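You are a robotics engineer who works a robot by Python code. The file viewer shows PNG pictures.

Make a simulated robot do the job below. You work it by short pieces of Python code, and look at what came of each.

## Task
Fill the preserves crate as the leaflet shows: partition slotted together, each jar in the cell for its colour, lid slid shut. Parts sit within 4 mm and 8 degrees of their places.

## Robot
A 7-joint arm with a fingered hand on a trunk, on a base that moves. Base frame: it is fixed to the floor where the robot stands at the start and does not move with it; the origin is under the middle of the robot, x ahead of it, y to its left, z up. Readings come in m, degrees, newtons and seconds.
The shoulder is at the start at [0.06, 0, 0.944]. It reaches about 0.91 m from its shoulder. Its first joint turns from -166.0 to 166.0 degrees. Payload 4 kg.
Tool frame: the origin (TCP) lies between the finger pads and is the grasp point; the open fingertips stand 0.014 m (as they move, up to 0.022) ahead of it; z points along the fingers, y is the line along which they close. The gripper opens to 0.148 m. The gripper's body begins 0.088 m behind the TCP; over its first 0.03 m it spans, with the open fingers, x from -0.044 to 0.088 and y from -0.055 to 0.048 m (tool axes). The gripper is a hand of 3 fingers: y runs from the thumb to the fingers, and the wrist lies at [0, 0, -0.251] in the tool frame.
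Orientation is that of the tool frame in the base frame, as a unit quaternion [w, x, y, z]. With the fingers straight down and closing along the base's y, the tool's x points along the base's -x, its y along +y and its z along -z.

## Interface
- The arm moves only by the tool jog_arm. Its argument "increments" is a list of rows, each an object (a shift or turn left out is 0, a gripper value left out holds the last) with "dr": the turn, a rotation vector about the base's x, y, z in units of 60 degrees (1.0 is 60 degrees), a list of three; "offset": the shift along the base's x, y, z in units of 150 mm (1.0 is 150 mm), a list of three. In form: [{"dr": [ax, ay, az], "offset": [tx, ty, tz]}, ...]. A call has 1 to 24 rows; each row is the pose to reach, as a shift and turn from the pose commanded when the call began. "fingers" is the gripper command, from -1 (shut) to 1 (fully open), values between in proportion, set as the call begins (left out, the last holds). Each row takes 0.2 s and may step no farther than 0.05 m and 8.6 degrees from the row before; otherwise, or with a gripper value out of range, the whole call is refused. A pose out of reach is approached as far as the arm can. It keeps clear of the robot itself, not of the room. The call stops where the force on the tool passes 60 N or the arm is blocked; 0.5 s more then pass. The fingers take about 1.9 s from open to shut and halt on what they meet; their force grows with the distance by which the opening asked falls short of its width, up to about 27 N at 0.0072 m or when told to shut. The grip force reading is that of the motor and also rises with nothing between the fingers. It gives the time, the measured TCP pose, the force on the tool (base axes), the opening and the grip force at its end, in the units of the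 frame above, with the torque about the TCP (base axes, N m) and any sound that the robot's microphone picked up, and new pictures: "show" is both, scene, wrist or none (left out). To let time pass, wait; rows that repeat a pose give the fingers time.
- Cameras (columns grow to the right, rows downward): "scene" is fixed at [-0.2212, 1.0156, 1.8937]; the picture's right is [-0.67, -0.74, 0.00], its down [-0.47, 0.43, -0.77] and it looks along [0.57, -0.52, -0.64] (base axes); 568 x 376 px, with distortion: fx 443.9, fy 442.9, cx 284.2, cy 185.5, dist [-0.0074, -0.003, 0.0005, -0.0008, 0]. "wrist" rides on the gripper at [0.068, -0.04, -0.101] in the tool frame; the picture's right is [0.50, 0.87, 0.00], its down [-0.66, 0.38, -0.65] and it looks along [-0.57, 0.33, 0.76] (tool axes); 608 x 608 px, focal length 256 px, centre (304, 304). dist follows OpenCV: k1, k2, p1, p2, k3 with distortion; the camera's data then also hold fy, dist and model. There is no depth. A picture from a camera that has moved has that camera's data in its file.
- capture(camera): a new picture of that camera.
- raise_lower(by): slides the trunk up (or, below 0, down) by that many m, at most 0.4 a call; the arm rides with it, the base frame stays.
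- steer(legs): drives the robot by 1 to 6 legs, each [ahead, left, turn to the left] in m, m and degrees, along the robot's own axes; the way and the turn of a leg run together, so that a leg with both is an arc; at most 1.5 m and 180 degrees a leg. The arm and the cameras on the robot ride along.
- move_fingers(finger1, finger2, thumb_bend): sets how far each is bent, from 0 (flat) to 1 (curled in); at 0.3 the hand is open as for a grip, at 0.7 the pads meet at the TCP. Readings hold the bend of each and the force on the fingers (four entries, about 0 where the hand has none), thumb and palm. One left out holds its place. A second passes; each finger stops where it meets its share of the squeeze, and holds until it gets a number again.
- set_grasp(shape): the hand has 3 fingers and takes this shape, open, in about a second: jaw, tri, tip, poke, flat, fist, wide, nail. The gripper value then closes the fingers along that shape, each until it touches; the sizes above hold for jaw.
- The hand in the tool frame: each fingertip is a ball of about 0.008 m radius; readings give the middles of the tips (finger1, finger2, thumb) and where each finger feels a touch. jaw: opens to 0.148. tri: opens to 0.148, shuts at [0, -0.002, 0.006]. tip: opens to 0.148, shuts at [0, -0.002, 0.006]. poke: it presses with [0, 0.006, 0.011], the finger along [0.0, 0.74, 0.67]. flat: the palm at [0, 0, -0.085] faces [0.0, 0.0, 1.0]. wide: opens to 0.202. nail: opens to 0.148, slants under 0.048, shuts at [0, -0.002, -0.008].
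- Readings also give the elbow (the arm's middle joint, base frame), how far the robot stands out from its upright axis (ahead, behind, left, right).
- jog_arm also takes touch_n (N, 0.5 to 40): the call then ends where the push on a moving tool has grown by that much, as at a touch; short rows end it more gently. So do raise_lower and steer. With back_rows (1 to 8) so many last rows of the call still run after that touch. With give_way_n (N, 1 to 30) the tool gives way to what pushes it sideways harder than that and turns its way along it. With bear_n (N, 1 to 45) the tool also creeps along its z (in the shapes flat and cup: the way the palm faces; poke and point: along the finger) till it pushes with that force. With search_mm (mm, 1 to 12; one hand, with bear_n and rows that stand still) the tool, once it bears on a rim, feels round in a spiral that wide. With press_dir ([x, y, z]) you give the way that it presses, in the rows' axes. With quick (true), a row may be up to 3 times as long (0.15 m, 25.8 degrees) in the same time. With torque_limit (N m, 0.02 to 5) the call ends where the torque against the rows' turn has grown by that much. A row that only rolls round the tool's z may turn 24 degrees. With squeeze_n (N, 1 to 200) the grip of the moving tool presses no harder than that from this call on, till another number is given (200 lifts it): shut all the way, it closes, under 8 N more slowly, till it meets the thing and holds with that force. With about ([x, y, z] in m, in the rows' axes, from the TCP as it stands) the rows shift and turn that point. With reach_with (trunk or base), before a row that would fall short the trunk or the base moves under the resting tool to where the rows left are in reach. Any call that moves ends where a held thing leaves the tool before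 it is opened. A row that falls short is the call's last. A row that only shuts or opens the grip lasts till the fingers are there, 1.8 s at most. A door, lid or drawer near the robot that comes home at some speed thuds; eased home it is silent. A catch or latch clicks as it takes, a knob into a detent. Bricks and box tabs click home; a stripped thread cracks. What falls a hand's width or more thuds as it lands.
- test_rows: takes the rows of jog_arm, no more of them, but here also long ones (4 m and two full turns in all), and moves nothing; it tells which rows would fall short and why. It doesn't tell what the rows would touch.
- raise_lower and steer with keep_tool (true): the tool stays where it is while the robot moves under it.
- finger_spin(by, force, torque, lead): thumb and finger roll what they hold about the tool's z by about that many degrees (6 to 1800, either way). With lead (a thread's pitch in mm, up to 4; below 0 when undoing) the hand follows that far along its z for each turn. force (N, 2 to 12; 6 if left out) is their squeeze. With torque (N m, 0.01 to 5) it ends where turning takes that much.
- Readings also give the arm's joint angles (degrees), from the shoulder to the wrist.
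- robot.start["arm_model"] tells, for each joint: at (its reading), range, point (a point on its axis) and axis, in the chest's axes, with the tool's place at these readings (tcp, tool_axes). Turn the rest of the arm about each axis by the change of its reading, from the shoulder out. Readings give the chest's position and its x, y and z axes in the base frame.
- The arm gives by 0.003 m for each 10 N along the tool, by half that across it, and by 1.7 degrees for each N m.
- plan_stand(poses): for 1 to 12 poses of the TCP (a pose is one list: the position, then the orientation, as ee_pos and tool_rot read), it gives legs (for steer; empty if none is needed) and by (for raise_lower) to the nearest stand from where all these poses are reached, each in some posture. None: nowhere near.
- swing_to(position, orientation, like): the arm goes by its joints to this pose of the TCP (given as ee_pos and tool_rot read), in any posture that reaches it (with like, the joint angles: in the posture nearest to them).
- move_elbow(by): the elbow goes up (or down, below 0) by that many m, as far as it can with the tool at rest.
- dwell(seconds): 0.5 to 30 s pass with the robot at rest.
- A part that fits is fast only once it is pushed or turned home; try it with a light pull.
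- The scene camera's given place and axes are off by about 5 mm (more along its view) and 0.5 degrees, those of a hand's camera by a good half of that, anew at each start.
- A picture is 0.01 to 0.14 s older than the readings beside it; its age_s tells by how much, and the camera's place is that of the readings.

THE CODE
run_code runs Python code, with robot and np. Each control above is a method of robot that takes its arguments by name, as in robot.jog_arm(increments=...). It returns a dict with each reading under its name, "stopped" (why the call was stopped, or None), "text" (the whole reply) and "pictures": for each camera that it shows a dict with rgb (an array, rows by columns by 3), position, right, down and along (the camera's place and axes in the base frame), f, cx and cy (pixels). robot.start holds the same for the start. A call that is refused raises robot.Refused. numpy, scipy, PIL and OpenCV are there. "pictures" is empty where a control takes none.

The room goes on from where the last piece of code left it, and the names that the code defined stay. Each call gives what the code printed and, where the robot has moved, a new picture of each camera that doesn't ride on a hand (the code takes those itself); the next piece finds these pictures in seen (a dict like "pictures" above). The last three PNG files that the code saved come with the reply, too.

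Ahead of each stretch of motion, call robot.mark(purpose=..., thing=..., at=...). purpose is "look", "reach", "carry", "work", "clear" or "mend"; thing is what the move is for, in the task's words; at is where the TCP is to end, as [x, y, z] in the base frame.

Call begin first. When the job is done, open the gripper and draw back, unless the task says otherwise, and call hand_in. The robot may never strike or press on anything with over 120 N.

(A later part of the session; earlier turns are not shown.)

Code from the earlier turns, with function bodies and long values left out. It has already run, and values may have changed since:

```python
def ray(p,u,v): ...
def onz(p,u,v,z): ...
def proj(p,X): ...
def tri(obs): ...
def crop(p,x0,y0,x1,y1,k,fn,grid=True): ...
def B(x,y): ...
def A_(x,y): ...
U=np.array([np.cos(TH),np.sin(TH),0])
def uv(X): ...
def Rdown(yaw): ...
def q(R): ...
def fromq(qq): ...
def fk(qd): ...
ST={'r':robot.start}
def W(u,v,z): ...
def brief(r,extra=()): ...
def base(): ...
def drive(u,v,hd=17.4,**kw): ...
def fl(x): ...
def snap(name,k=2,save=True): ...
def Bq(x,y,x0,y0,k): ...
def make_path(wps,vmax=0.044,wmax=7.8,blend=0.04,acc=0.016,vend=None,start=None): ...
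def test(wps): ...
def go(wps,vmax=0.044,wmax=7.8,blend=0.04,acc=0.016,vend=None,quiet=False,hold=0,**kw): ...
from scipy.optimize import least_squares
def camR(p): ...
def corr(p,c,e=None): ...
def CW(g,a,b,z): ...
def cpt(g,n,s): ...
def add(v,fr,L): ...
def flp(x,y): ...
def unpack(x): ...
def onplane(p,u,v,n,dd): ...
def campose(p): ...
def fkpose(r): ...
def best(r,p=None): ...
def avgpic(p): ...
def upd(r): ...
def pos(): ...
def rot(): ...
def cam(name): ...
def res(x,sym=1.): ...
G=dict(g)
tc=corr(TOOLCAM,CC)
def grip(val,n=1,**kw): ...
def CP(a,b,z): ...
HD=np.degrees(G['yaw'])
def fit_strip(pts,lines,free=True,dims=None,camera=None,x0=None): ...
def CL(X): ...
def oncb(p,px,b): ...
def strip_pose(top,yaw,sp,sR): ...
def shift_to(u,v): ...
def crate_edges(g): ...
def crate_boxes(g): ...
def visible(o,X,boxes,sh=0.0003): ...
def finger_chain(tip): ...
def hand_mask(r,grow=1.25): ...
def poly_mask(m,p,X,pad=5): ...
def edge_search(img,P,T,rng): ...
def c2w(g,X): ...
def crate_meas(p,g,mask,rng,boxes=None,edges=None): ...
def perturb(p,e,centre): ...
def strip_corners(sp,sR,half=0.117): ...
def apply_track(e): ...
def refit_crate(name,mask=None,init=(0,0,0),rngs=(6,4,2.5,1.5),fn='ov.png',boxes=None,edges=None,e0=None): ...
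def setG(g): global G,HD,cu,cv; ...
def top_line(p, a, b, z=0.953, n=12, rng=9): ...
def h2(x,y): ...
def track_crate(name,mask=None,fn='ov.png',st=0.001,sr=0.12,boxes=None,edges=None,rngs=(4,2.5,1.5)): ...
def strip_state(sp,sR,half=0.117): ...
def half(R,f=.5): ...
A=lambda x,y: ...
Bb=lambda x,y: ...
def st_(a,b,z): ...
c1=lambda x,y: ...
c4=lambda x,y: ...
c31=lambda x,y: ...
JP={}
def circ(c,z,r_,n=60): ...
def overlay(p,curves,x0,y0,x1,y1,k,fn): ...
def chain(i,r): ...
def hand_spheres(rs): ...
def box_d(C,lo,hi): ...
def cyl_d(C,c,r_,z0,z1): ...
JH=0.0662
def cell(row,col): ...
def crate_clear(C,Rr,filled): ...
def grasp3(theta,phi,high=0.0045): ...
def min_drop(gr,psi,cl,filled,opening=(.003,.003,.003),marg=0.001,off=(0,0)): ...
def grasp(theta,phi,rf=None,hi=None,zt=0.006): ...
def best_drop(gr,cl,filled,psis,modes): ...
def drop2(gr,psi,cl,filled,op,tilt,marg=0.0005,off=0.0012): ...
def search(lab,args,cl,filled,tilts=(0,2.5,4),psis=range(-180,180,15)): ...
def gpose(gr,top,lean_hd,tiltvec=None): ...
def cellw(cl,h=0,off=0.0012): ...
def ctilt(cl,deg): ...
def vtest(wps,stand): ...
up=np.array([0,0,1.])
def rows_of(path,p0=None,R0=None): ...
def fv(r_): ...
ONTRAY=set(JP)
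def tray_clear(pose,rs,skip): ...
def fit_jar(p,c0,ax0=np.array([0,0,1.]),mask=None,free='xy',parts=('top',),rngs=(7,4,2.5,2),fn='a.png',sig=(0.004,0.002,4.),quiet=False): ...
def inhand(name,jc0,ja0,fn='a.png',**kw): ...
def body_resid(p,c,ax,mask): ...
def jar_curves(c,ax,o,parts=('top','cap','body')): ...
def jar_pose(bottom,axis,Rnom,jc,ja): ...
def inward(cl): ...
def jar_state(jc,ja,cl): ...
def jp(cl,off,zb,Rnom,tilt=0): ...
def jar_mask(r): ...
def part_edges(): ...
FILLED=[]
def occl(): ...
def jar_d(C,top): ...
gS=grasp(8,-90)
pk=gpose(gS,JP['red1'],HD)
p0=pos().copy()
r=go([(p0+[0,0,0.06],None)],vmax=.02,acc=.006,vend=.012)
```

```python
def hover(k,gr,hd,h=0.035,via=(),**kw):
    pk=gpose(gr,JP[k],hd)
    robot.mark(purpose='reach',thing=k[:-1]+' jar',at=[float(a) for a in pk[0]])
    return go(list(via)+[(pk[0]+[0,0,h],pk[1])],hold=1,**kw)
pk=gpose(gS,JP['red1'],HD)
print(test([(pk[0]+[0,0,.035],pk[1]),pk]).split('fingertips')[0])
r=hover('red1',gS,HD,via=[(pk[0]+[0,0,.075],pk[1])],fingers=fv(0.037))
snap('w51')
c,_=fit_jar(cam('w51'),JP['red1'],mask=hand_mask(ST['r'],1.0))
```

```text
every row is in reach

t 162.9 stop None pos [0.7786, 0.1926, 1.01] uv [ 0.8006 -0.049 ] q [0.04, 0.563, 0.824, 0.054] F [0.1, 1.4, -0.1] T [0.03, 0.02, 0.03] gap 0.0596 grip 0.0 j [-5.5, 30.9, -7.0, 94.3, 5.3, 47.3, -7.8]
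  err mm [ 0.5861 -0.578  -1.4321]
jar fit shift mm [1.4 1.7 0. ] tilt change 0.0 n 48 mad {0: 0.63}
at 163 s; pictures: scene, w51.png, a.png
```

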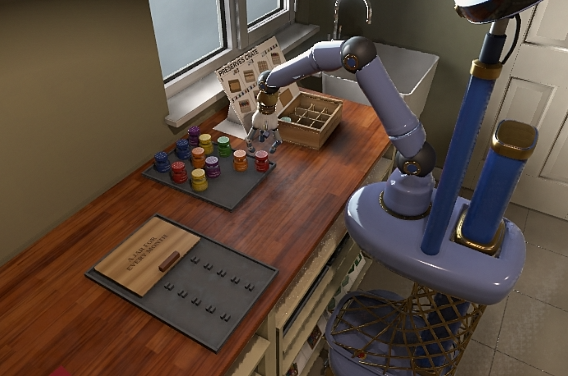

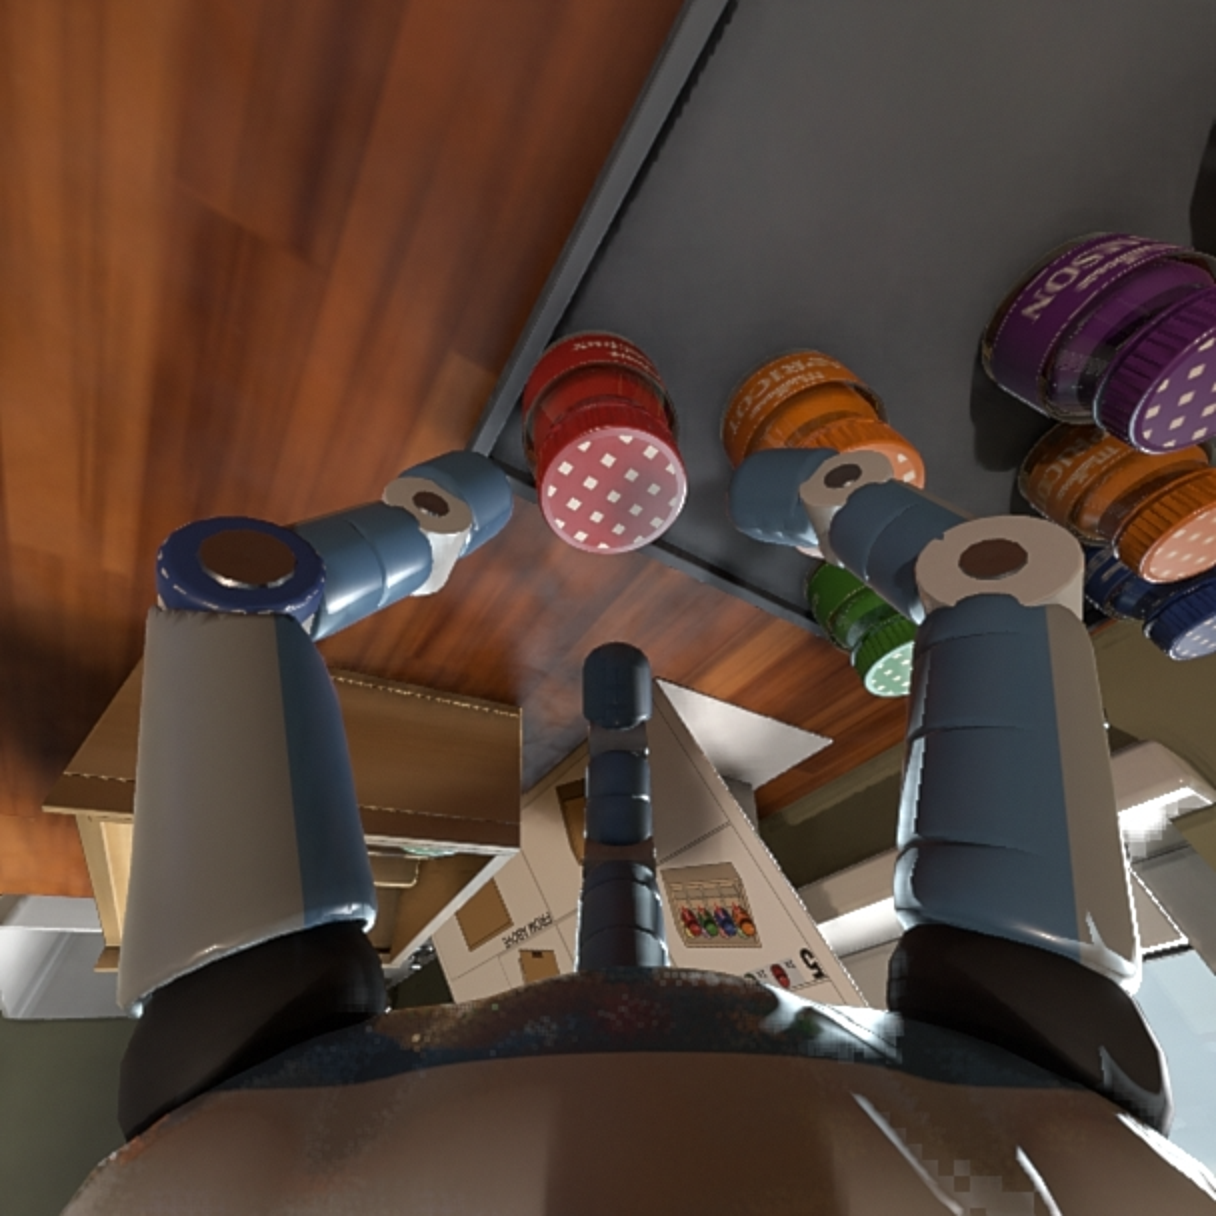

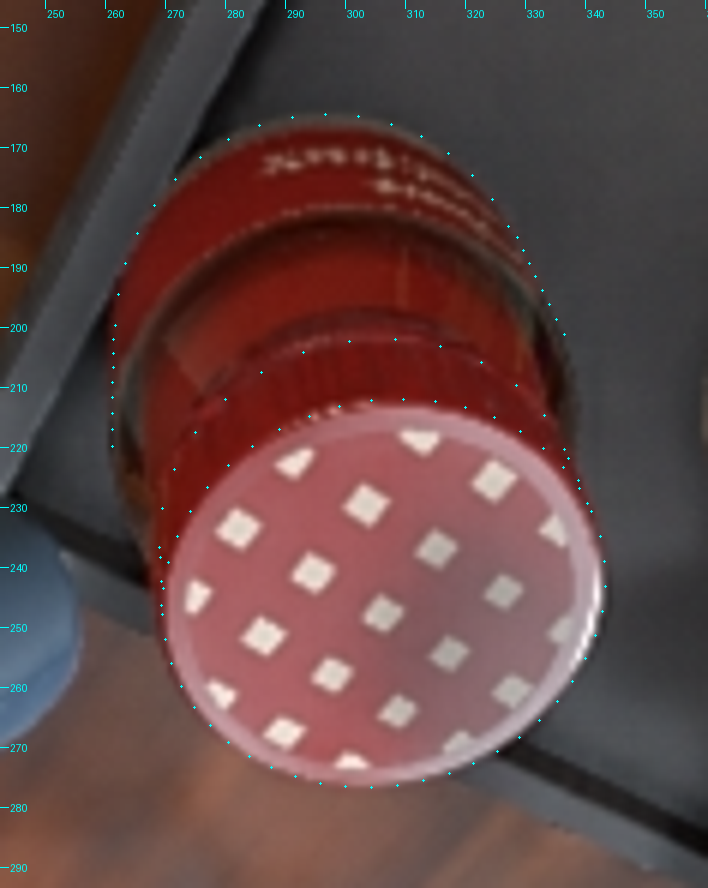

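```python
JP['red1']=c
pk=gpose(gS,c,HD)
r=go([pk],vmax=.014,acc=.006)
r=grip(-1,n=4,squeeze_n=10)
t,R=ST['best']; jc0=R.inv().apply(c-t); ja0=R.inv().apply(up); print(jc0,ja0)
cl=(0,1); Rn=gpose(gS,np.zeros(3),HD)[1]
jc,ja=jc0,ja0
robot.mark(purpose='carry',thing='red jar',at=[float(a) for a in jp(cl,0,G['Zf'],Rn)[0]])
r=go([(pos()+[0,0,.06],None)],vmax=.03,acc=.008,vend=.02)
snap('w52')
jc,ja=inhand('w52',jc0,ja0)
```

```text
t 164.4 stop None pos [0.7783, 0.195, 0.9784] uv [ 0.801  -0.0467] q [0.037, 0.564, 0.823, 0.059] F [-0.2, 0.6, 0.3] T [-0.01, -0.01, 0.04] gap 0.0596 grip 0.0 j [-4.7, 33.8, -6.1, 96.0, 6.4, 42.7, -8.7]
  err mm [-1.3832 -0.0806  0.9154]
t 165.9 stop None pos [0.7783, 0.1948, 0.9783] uv [ 0.8009 -0.0469] q [0.036, 0.564, 0.823, 0.059] F [0.5, 0.6, 0.2] T [-0.01, 0.03, 0.0] gap 0.0408 grip 9.8 j [-4.7, 33.8, -6.1, 96.0, 6.4, 42.7, -8.7]
[[0.024, 0.0136, 0.0055], [-0.0238, 0.0134, 0.0049], [0.0001, -0.0264, 0.0051]] [0.6, 0.6, 0.59] [8.0, 7.6, 0.1, 0.0, 8.6, 0.1]
[-0.0002  0.0021  0.0016] [ 0.0061  0.1369 -0.9906]
t 167.1 stop None pos [0.7794, 0.1938, 1.0379] uv [ 0.8017 -0.0481] q [0.037, 0.561, 0.825, 0.059] F [0.9, -0.6, -2.7] T [-0.01, 0.01, 0.0] gap 0.0404 grip 10.4 j [-5.2, 28.8, -6.5, 92.5, 5.3, 51.1, -7.9]
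  err mm [0.661  0.5789 0.2473]
jar fit shift mm [-1.6  0.5  1.9] tilt change 1.0 n 71 mad {0: 0.2, 1: 0.27, 2: 0.65, 3: 0.2, 4: 0.22}
[-0.0018  0.0026  0.0034] [ 0.0229  0.135  -0.9906]
at 167 s; pictures: scene, w52.png, a.png
```

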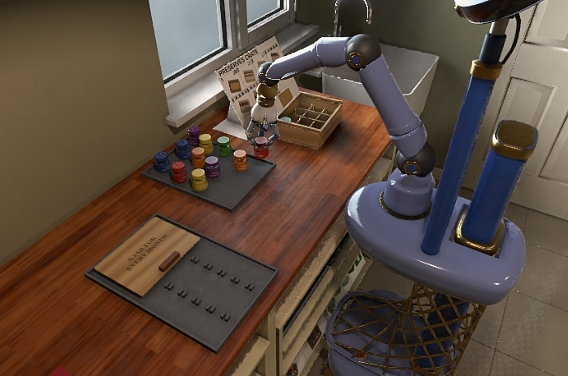

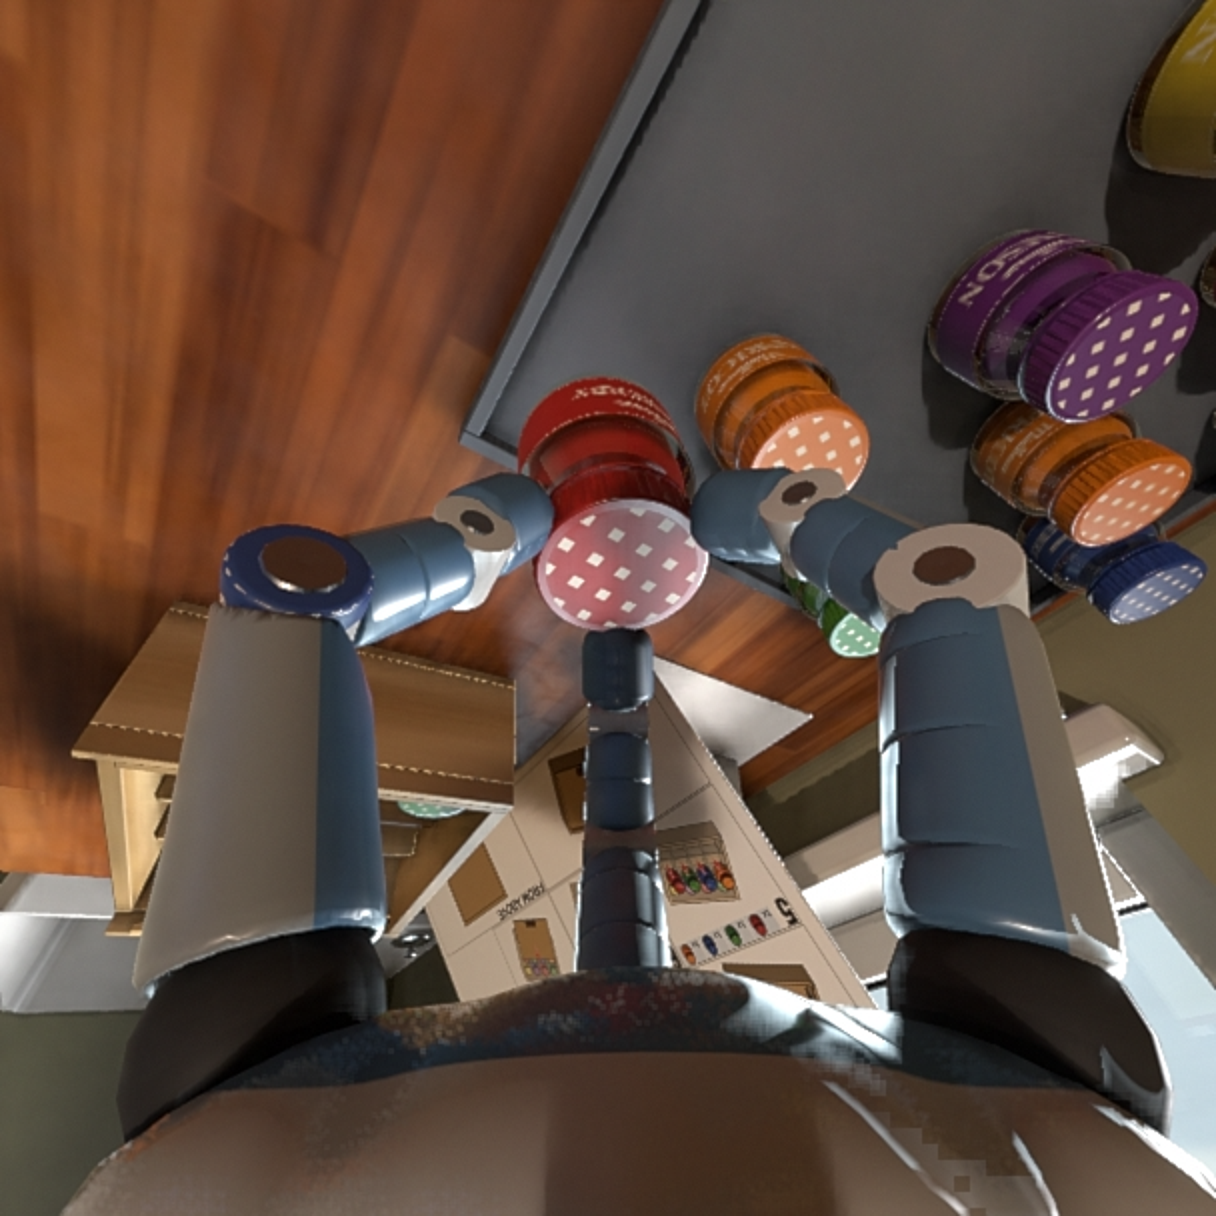

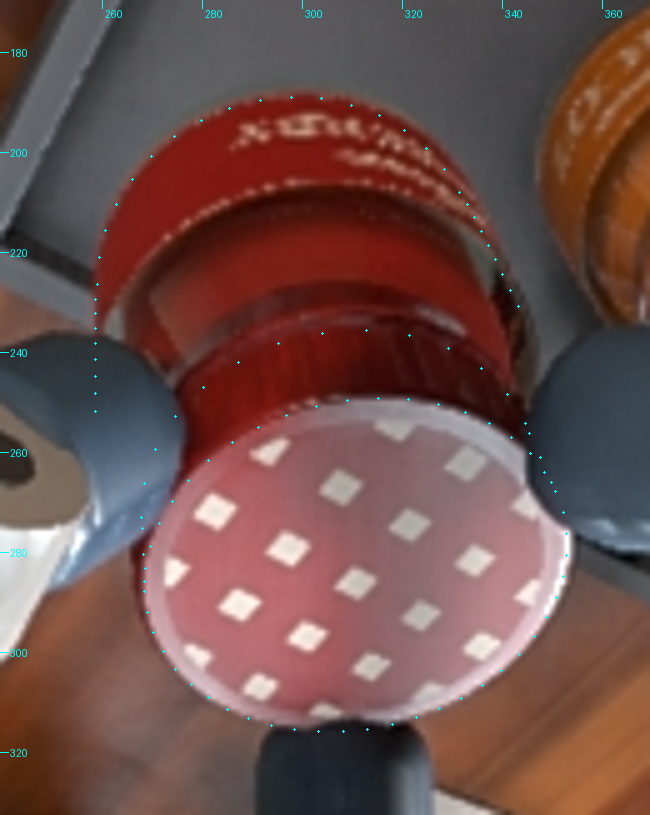

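```python
def tipfix(jc,ja,tips):
    """slide the fitted jar along the camera ray so that the three tips are equally far from its axis"""
    o=np.array(tc['position']); T=np.array(tips)
    def f(x):
        c=jc+x[0]*(o-jc); D=T-c; D=D-np.outer(D@ja,ja); return np.r_[(np.linalg.norm(D,axis=1)-x[1])/.0004,(x[0]-.01)/.02,(x[1]-.0275)/.0008]
    s=least_squares(f,[0,.027]); c=jc+s.x[0]*(o-jc); print('  tipfix',s.x,s.fun.round(1),c,'tips under the top mm',((c-T)@ja*1000).round(1)); return c
jc=tipfix(jc,ja,ST['r']['fingertips'])
hv=jp(cl,0.003,1.008,Rn,1.0)
print(test([(pos()+[0,0,.04],None),hv,jp(cl,0,.914,Rn)]).split('fingertips')[0])
p0=pos()
r=go([(np.r_[p0[:2]+(hv[0]-p0)[:2]*0.1,1.084],None),(hv[0]+[0,0,.008],hv[1]),hv],hold=1)
snap('w53')
jc,ja=inhand('w53',jc,ja); jc=tipfix(jc,ja,ST['r']['fingertips'])
e,pp=track_crate('w53',jar_mask(ST['r']),boxes=occl(),edges=part_edges()); apply_track(e); jar_state(jc,ja,cl)
```

```text
tipfix [0.0284 0.027 ] [ 0.4 -0.3 -0.4  0.9 -0.6] [0.0001 0.0014 0.0004] tips under the top mm [2.8 3.4 8.4]
every row is in reach

t 169.8 stop None pos [0.9042, -0.0798, 1.0732] uv [ 0.839  -0.3465] q [0.035, 0.561, 0.824, 0.068] F [-0.5, -0.2, -1.4] T [-0.01, 0.01, -0.01] gap 0.0406 grip 10.4 j [26.8, 49.9, -6.9, 48.7, 11.5, 75.5, -37.9]
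  err mm [ 0.6423 -0.3873 -0.8413]
jar fit shift mm [-1.4  1.   2.4] tilt change 1.1 n 71 mad {0: 0.09, 1: 0.66, 2: 0.57, 3: 0.42, 4: 0.88}
[-0.0013  0.0024  0.0029] [ 0.005   0.1275 -0.9918]
  tipfix [0.0269 0.0268] [ 0.1 -0.3 -0.2  0.8 -0.8] [0.0005 0.0012 0.    ] tips under the top mm [3.7 3.9 8.6]
w53 hand is off from reading by (a,b,z) mm [1.18 0.73 1.26] deg [0.03 0.   0.13] n 577 res {0: -0.4, 1: 0.4, 2: 0.1, 5: 0.1, 6: -0.0, 7: -0.2, 8: -0.4, 10: -0.9, 11: 1.3, 12: -0.0, 13: -0.6, 14: 0.4, 15: -0.0, 16: 0.3, 17: 0.1, 18: 0.2, 19: 0.1, 20: 0.0, 21: 0.1, 22: 0.3, 23: -0.0, 26: 0.5, 27: 0.4, 28: 0.6, 29: 0.3, 30: 0.5, 31: 0.4, 32: -0.2, 33: 0.0, 34: -0.4, 35: -0.0, 36: -0.1, 37: 0.6}
  jar top off mm [-2.7  0.6] bottom off [-1.2  1.5] above floor 94.1
at 170 s; pictures: scene, w53.png, a.png, ov.png
```

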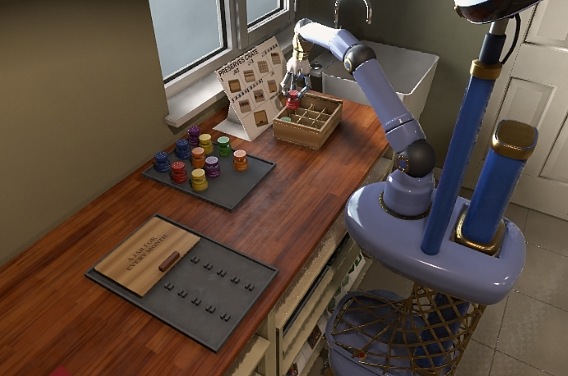

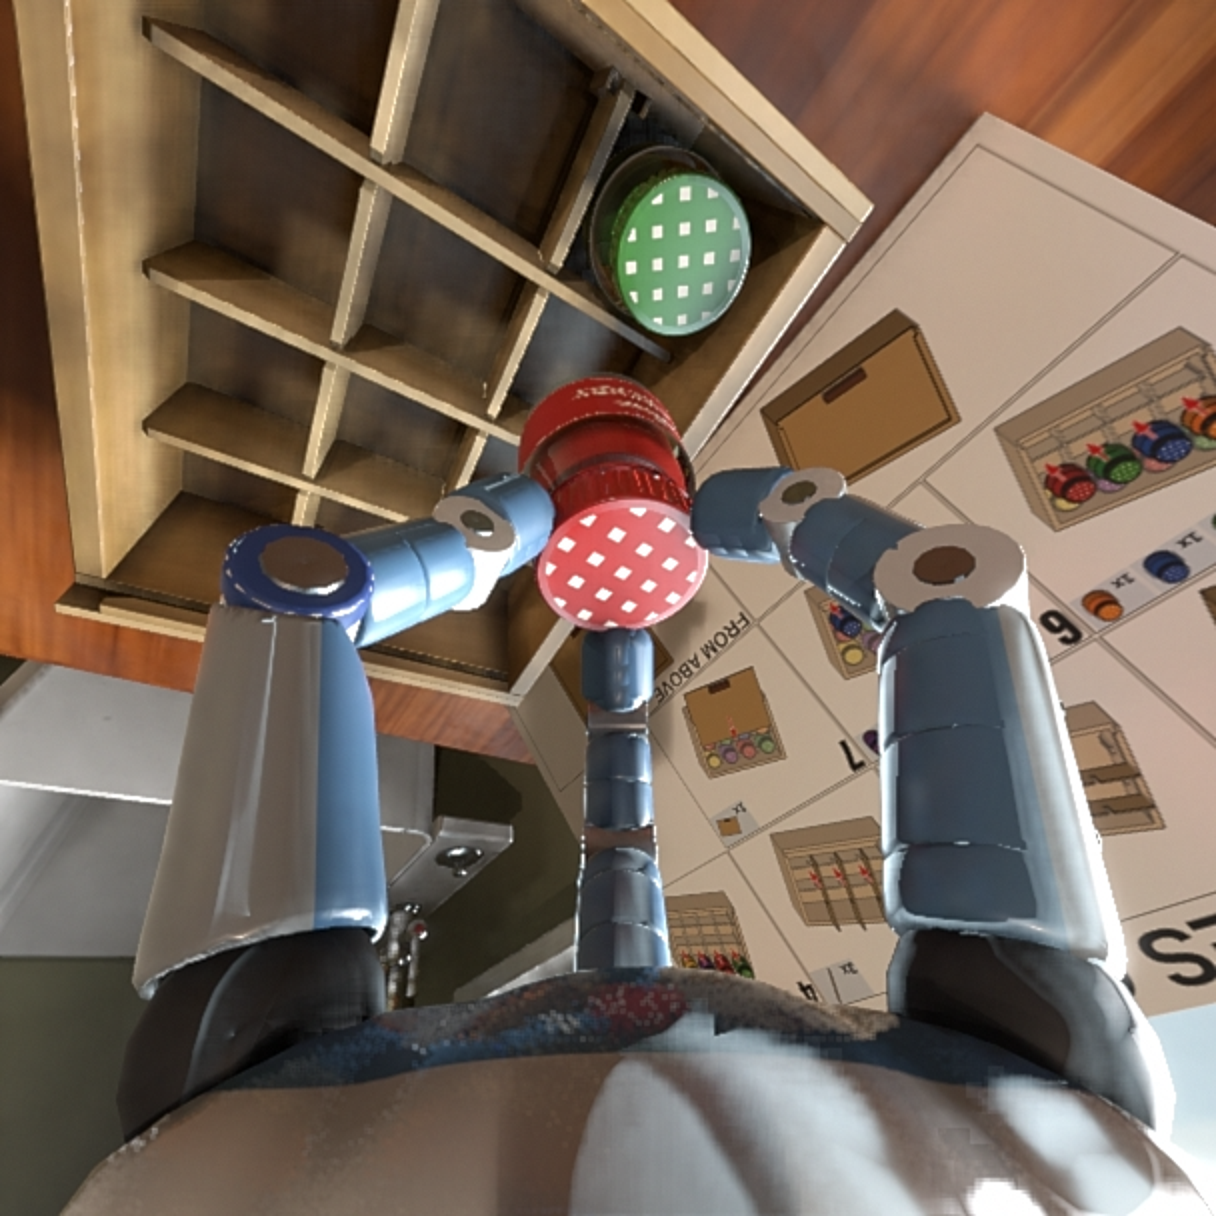

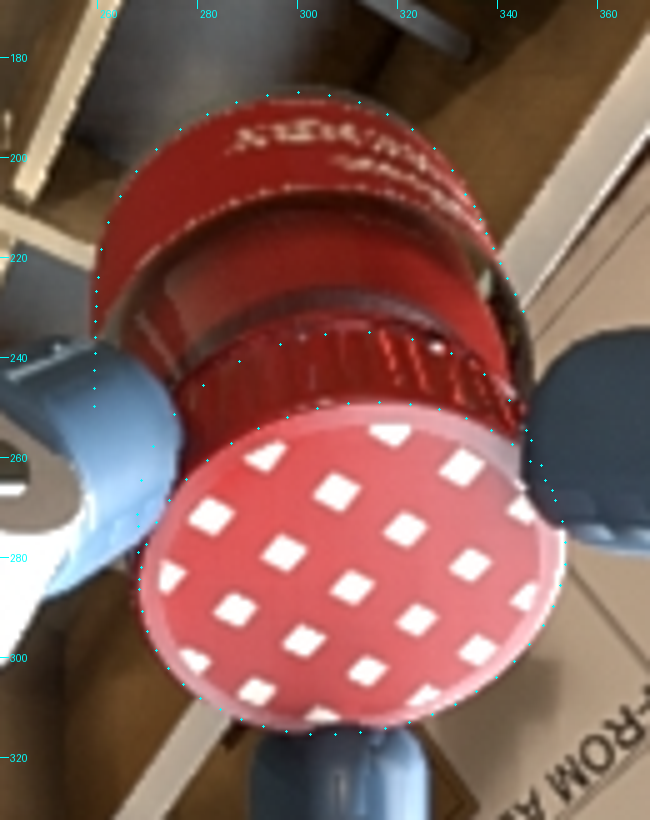

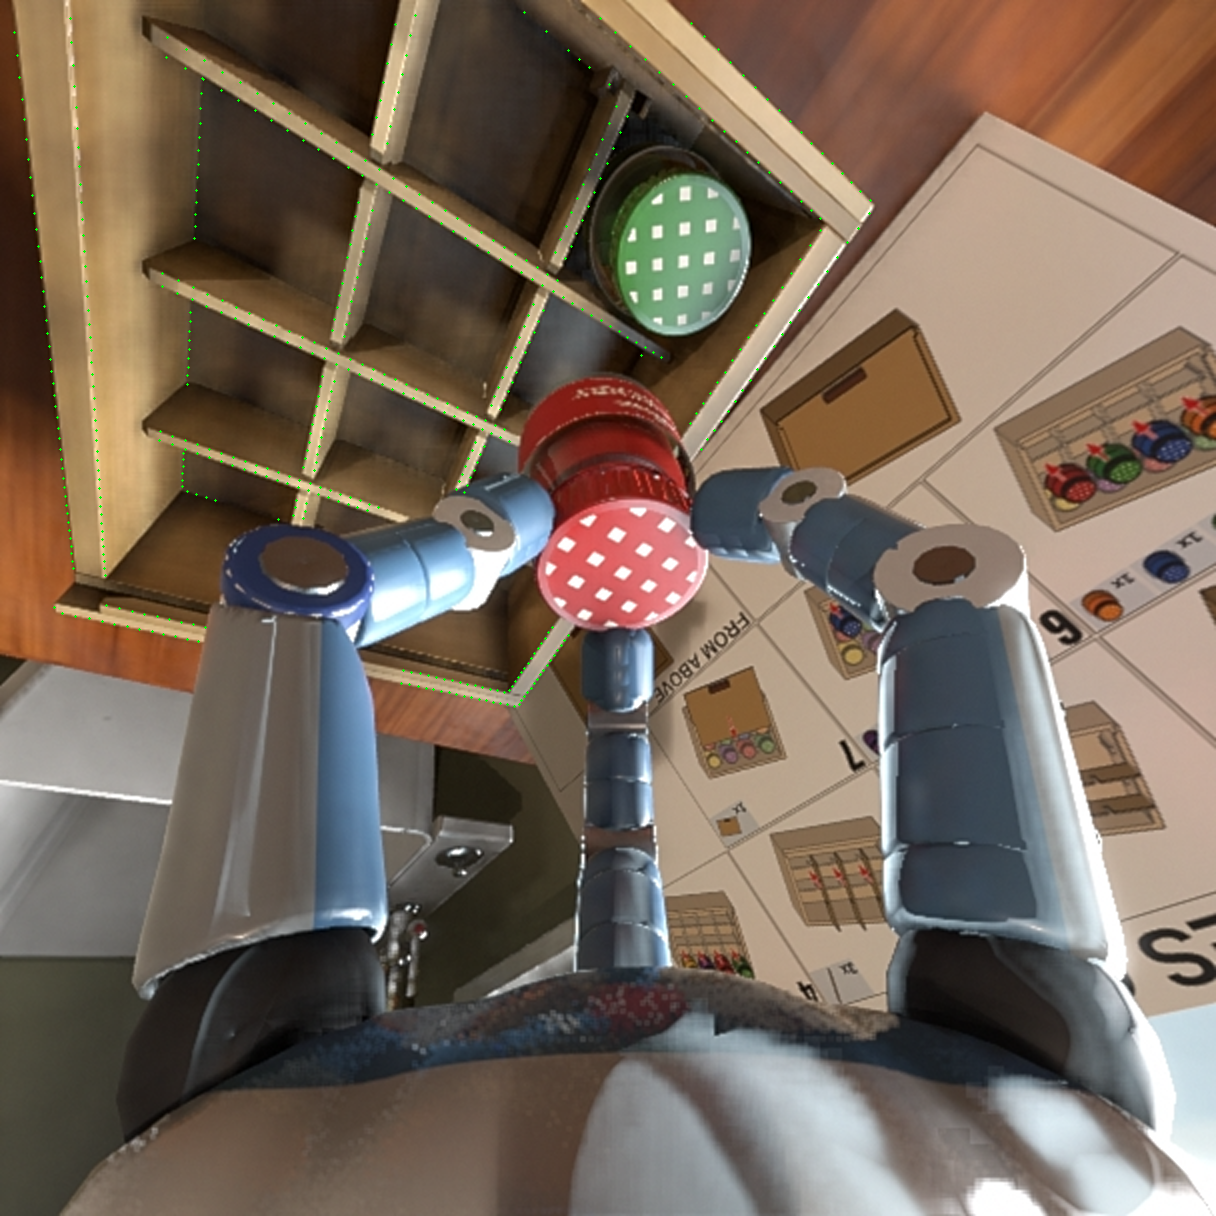

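```python
ja=np.array([.008,.132,-.991]); ja/=np.linalg.norm(ja)
def lower(cl,Rn,tilt=0,o=(.0025,0.,0.),zb=.914,tn=3):
    r=go([jp(cl,o[0],.994,Rn,tilt),jp(cl,o[1],.966,Rn,tilt),jp(cl,o[2],zb,Rn,tilt)],vmax=.005,acc=.005,blend=.004,touch_n=tn)
    print(r['finger forces'],r['fingertips']); jar_state(jc,ja,cl); return r
r=lower(cl,Rn,0.7)
snap('w54')
```

```text
t 174.6 stop stopped in row 20: the force on the tool changed by as much as was asked; the commanded pose now lies on the row's line, as far along as the tool got pos [0.9064, -0.08, 0.9828] uv [ 0.841  -0.3474] q [0.035, 0.563, 0.823, 0.065] F [0.5, 0.3, 0.0] T [-0.01, 0.01, 0.0] gap 0.0402 grip 10.0 j [26.5, 53.9, -6.2, 57.5, 11.7, 62.6, -39.1]
  err mm [-0.5562 -1.0134  2.648 ]
[9.1, 8.3, 0.0, 0.0, 8.6, 0.0] [[0.024, 0.0136, 0.0055], [-0.0236, 0.0141, 0.0052], [0.0001, -0.0268, 0.0059]]
  jar top off mm [-1.7 -0.7] bottom off [-0.7 -0.4] above floor 1.9
at 175 s; pictures: scene, w54.png
```

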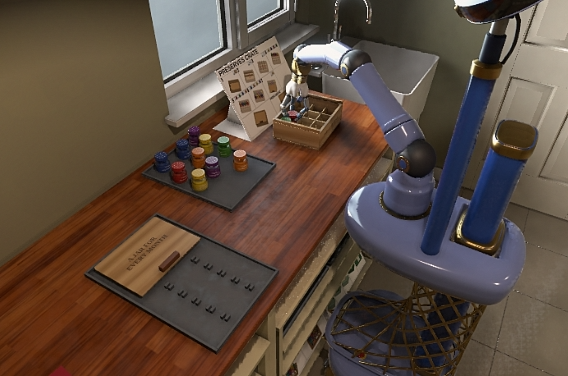

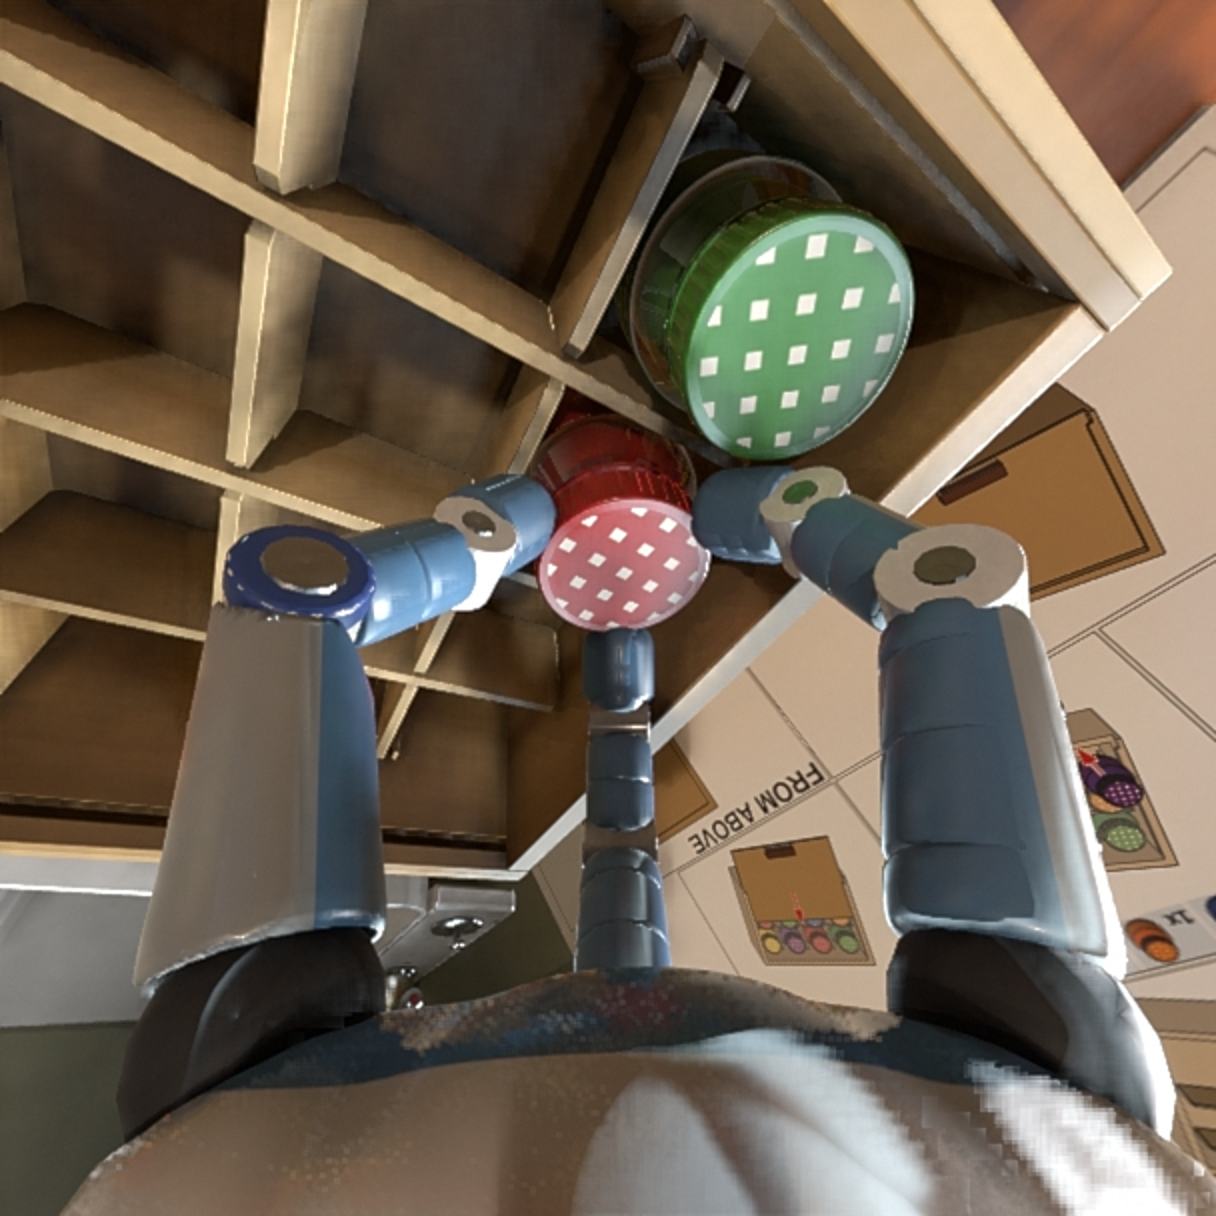

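```python
gH=grasp(10,90,None); print(gH[0],gH[2])
hdY=HD-10
pk=gpose(gH,JP['yellow2'],hdY); print(tray_clear(pk,[0.037]*3,'yellow2'))
p0=pos().copy(); R0=rot()
Rm=Rdown(16.4)
pm=(p0+pk[0])/2; pm[2]=1.06
print(test([(p0+[0,0,.06],R0),(pm,Rm),(pk[0]+[0,0,.07],pk[1]),pk]).split('fingertips')[0])
robot.mark(purpose='clear',thing='red jar',at=[float(a) for a in p0+[0,0,0.05]])
r=upd(robot.move_fingers(thumb_bend=0.555)); print(r['fingertips'],r['finger forces'],r['force'])
r=go([(p0+[0,0,0.05],None)],vmax=.02,acc=.006,vend=.014)
print(r['finger forces'])
FILLED.append((0,1)); ONTRAY.discard('red1')
snap('w55',k=1)
if max(r['finger forces'])<1 and not r['stopped']:
    r=hover('yellow2',gH,hdY,via=[(pm,Rm),(pk[0]+[0,0,.06],pk[1])],fingers=fv(0.037))
    snap('w56')
    c,_=fit_jar(cam('w56'),JP['yellow2'],mask=hand_mask(ST['r'],1.0))
```

```text
[-0.0008  0.     -0.0019] [np.float64(0.027810033627733856), np.float64(0.027810033627733856), np.float64(0.027810033627733856)]
{}
every row is in reach

[[0.024, 0.0119, 0.0046], [-0.0248, 0.0119, 0.0044], [0.0003, -0.037, 0.005]] [4.3, 4.3, 0.0, 0.1, 0.1, 0.1] [0.8, 0.2, -0.7]
t 176.6 stop stopped in row 4: the held thing left the tool; the commanded pose is now the measured one pos [0.9069, -0.0787, 1.0018] uv [ 0.8419 -0.3463] q [0.036, 0.562, 0.824, 0.065] F [-0.4, 0.3, 0.8] T [-0.02, 0.01, 0.03] gap 0.0338 grip 0.1 j [26.5, 52.7, -6.2, 56.3, 11.4, 65.0, -38.6]
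  err mm [ -0.03     0.8765 -31.3912]
[0.0, 0.1, 0.1, 0.0, 0.1, 0.0]
at 177 s; pictures: scene, w55.png
```

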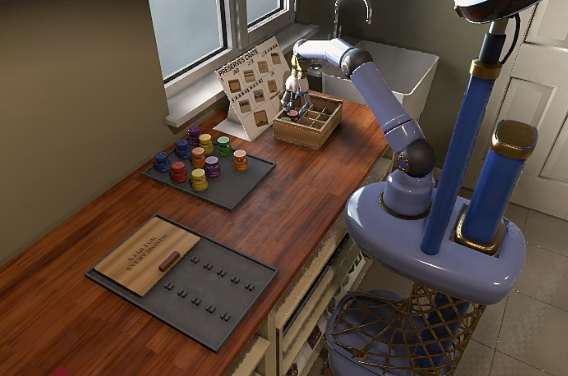

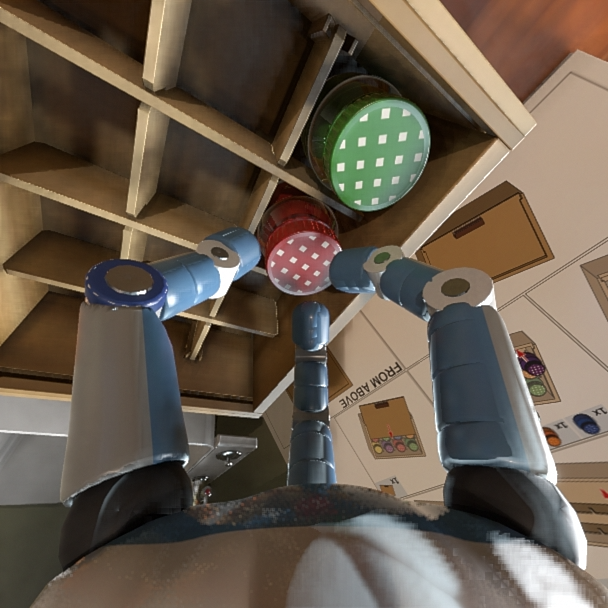

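```python
r=hover('yellow2',gH,hdY,via=[(p0+[0,0,.075],R0),(pm,Rm),(pk[0]+[0,0,.06],pk[1])],blend=.025,fingers=fv(0.033))
snap('w56')
c,_=fit_jar(cam('w56'),JP['yellow2'],mask=hand_mask(ST['r'],1.0))
```

```text
t 182.9 stop None pos [0.8414, 0.4227, 1.0094] uv [0.9293 0.1517] q [-0.07, 0.771, -0.631, 0.054] F [-1.0, 0.0, -0.3] T [-0.01, 0.01, -0.01] gap 0.0516 grip 0.0 j [-12.7, 63.6, 21.1, 35.7, -23.9, 73.9, -148.4]
  err mm [ 0.5154 -0.1323  0.5544]
jar fit shift mm [ 0.2 -0.8  0. ] tilt change 0.0 n 43 mad {0: 0.11}
at 183 s; pictures: scene, w56.png, a.png
```

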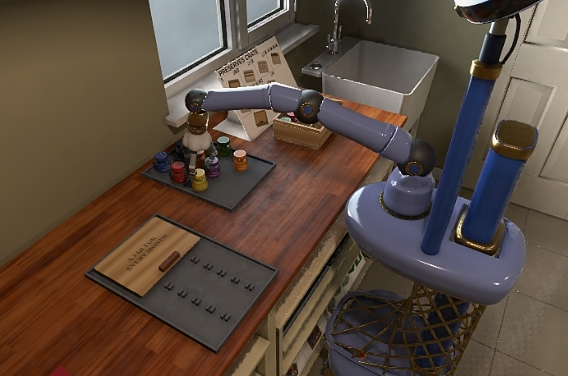

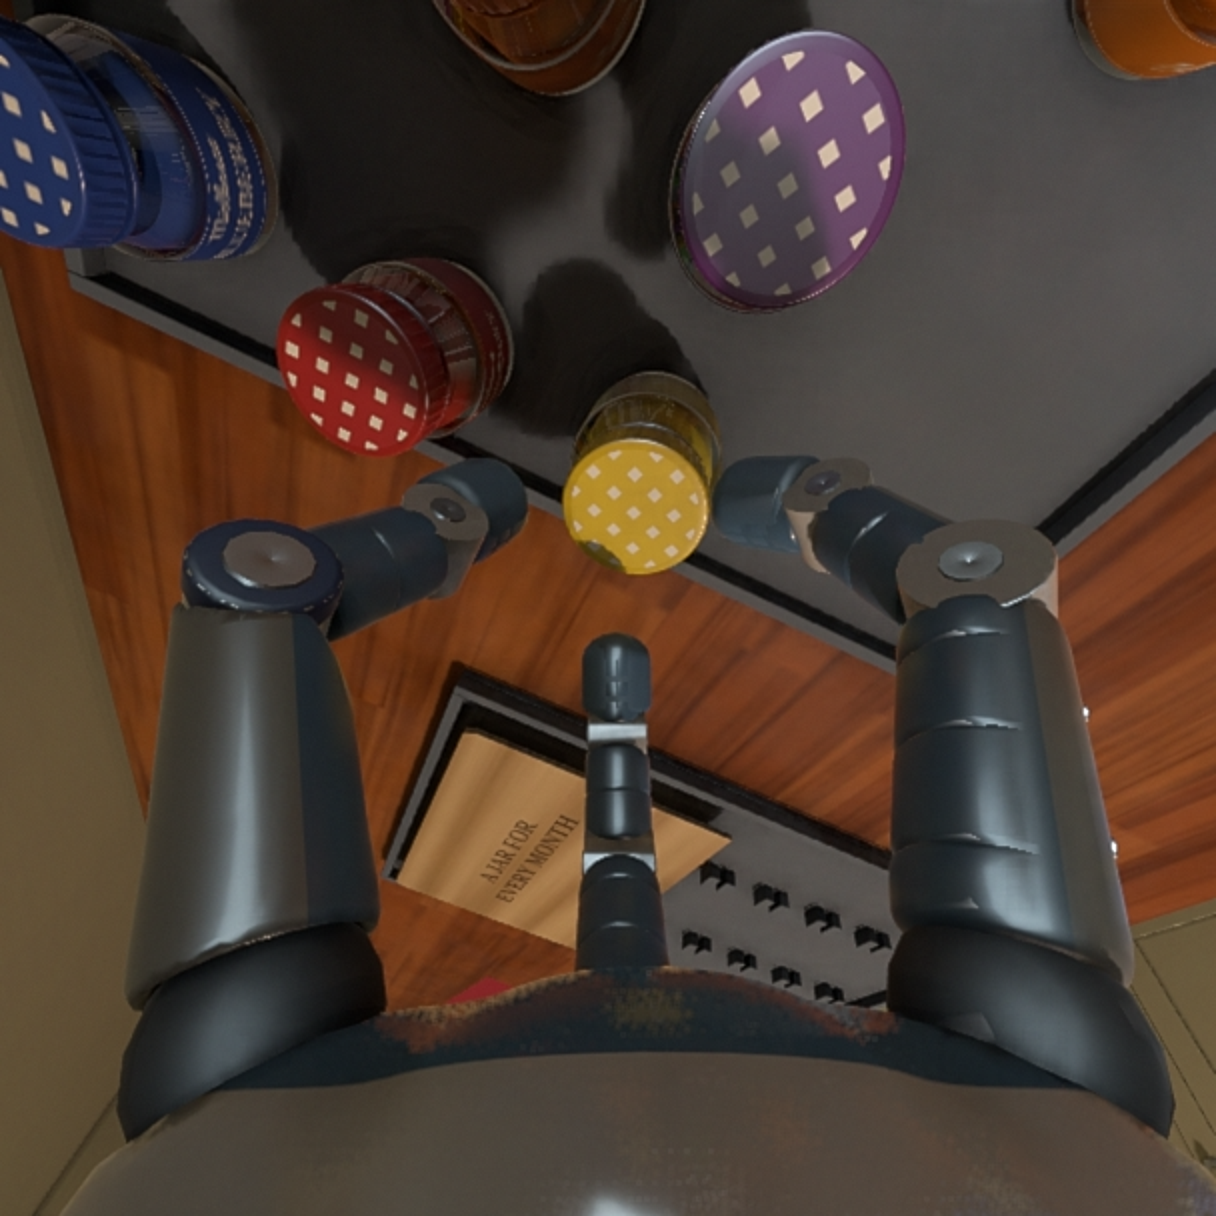

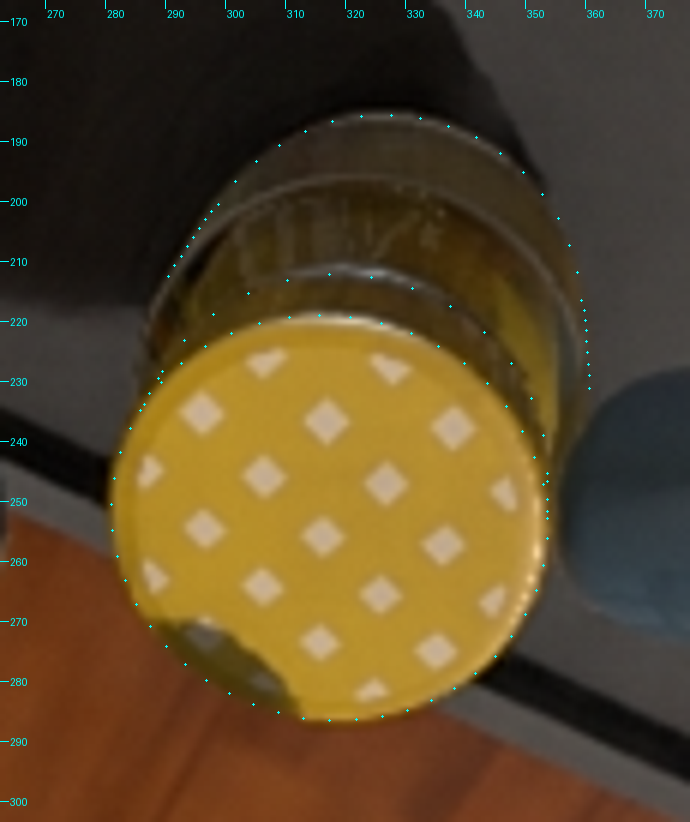

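```python
def take(k,c,gr,hd,cl,Rn,name,lift=.06):
    global jc,ja,jc0,ja0
    JP[k]=c; pk=gpose(gr,c,hd)
    r=go([pk],vmax=.014,acc=.006)
    r=grip(-1,n=4,squeeze_n=10)
    t,R=ST['best']; jc0=R.inv().apply(c-t); ja0=R.inv().apply(up); print(jc0,ja0)
    jc,ja=jc0,ja0
    if min(r['finger forces'][i] for i in (0,1,4))<3: print('WEAK GRIP'); return False
    robot.mark(purpose='carry',thing=k[:-1]+' jar',at=[float(a) for a in jp(cl,0,G['Zf'],Rn)[0]])
    return True
def measure(name,cl,tips=True):
    global jc,ja
    snap(name)
    jc,ja=inhand(name,jc,ja)
    if tips: jc=tipfix(jc,ja,ST['r']['fingertips'])
    e,pp=track_crate(name,jar_mask(ST['r']),boxes=occl(),edges=part_edges()); apply_track(e); jar_state(jc,ja,cl); return e
cl=(0,3); Rn=gpose(gH,np.zeros(3),HD-45)[1]
if take('yellow2',c,gH,hdY,cl,Rn,'w57'):
    hv=jp(cl,0.004,1.008,Rn,2.5); p0=pos()
    wps=[(np.r_[p0[:2],1.075],None),(np.r_[(hv[0]+(p0-hv[0])*.15)[:2],1.088],hv[1]),hv]
    tt=test(wps+[jp(cl,0,.914,Rn,2.5)]).split('fingertips')[0]; print(tt)
    if 'every row' in tt:
        r=go(wps,blend=.02,hold=1)
        measure('w57',cl)
```

```text
t 184.2 stop None pos [0.8413, 0.4215, 0.9737] uv [0.9288 0.1506] q [-0.065, 0.771, -0.631, 0.057] F [-0.8, 0.0, 0.7] T [0.0, 0.0, 0.05] gap 0.0516 grip 0.0 j [-12.6, 65.2, 20.4, 38.9, -24.6, 69.7, -147.3]
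  err mm [-0.0455 -0.3918 -0.0883]
t 186.0 stop None pos [0.8413, 0.4216, 0.9737] uv [0.9289 0.1507] q [-0.065, 0.771, -0.631, 0.057] F [0.0, 0.2, 0.1] T [0.02, 0.03, -0.02] gap 0.0404 grip 9.6 j [-12.6, 65.2, 20.4, 38.9, -24.6, 69.8, -147.3]
[[0.024, 0.0147, 0.0058], [-0.0248, 0.0133, 0.0051], [0.0002, -0.0266, 0.0053]] [0.6, 0.6, 0.59] [8.2, 8.6, 0.0, 0.0, 8.8, 0.0]
[-0.0004 -0.0014 -0.0019] [ 0.0049 -0.1717 -0.9851]
every row is in reach

t 190.4 stop None pos [0.9415, -0.1851, 1.069] uv [ 0.8431 -0.4582] q [0.062, -0.547, 0.829, -0.101] F [-0.4, 0.5, -1.8] T [0.03, 0.02, 0.03] gap 0.0406 grip 10.0 j [37.6, 64.7, 14.9, 21.9, -15.9, 80.7, -171.7]
  err mm [-0.7875 -0.4745 -1.5678]
jar fit shift mm [-1.3  1.2 -0.6] tilt change 1.4 n 70 mad {0: 0.16, 1: 0.42, 2: 0.46, 3: 0.61, 4: 0.28}
[-0.0017 -0.0002 -0.0024] [-0.0041 -0.1485 -0.9889]
  tipfix [0.0147 0.0273] [-0.3 -0.1  0.3  0.2 -0.2] [-0.0007 -0.0008 -0.0039] tips under the top mm [12.8 10.9  4.4]
w57 hand is off from reading by (a,b,z) mm [1.85 0.83 0.46] deg [-0.03 -0.09 -0.04] n 444 res {0: -0.1, 1: -0.1, 2: -0.2, 5: 0.1, 6: -0.6, 9: 0.3, 10: -0.3, 11: -0.3, 12: -0.3, 13: -0.7, 14: 0.5, 16: 0.5, 17: 0.2, 18: 0.4, 19: 0.3, 24: 0.6, 25: 0.4, 27: 0.2, 28: 0.4, 29: 0.1, 30: 0.3, 31: -0.1, 32: 0.7, 33: 0.9, 34: 0.1, 35: 0.3, 36: 0.3, 37: 0.6}
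  jar top off mm [-6.5  8.5] bottom off [-2.7  3.9] above floor 94.1
at 190 s; pictures: scene, w57.png, a.png, ov.png
```

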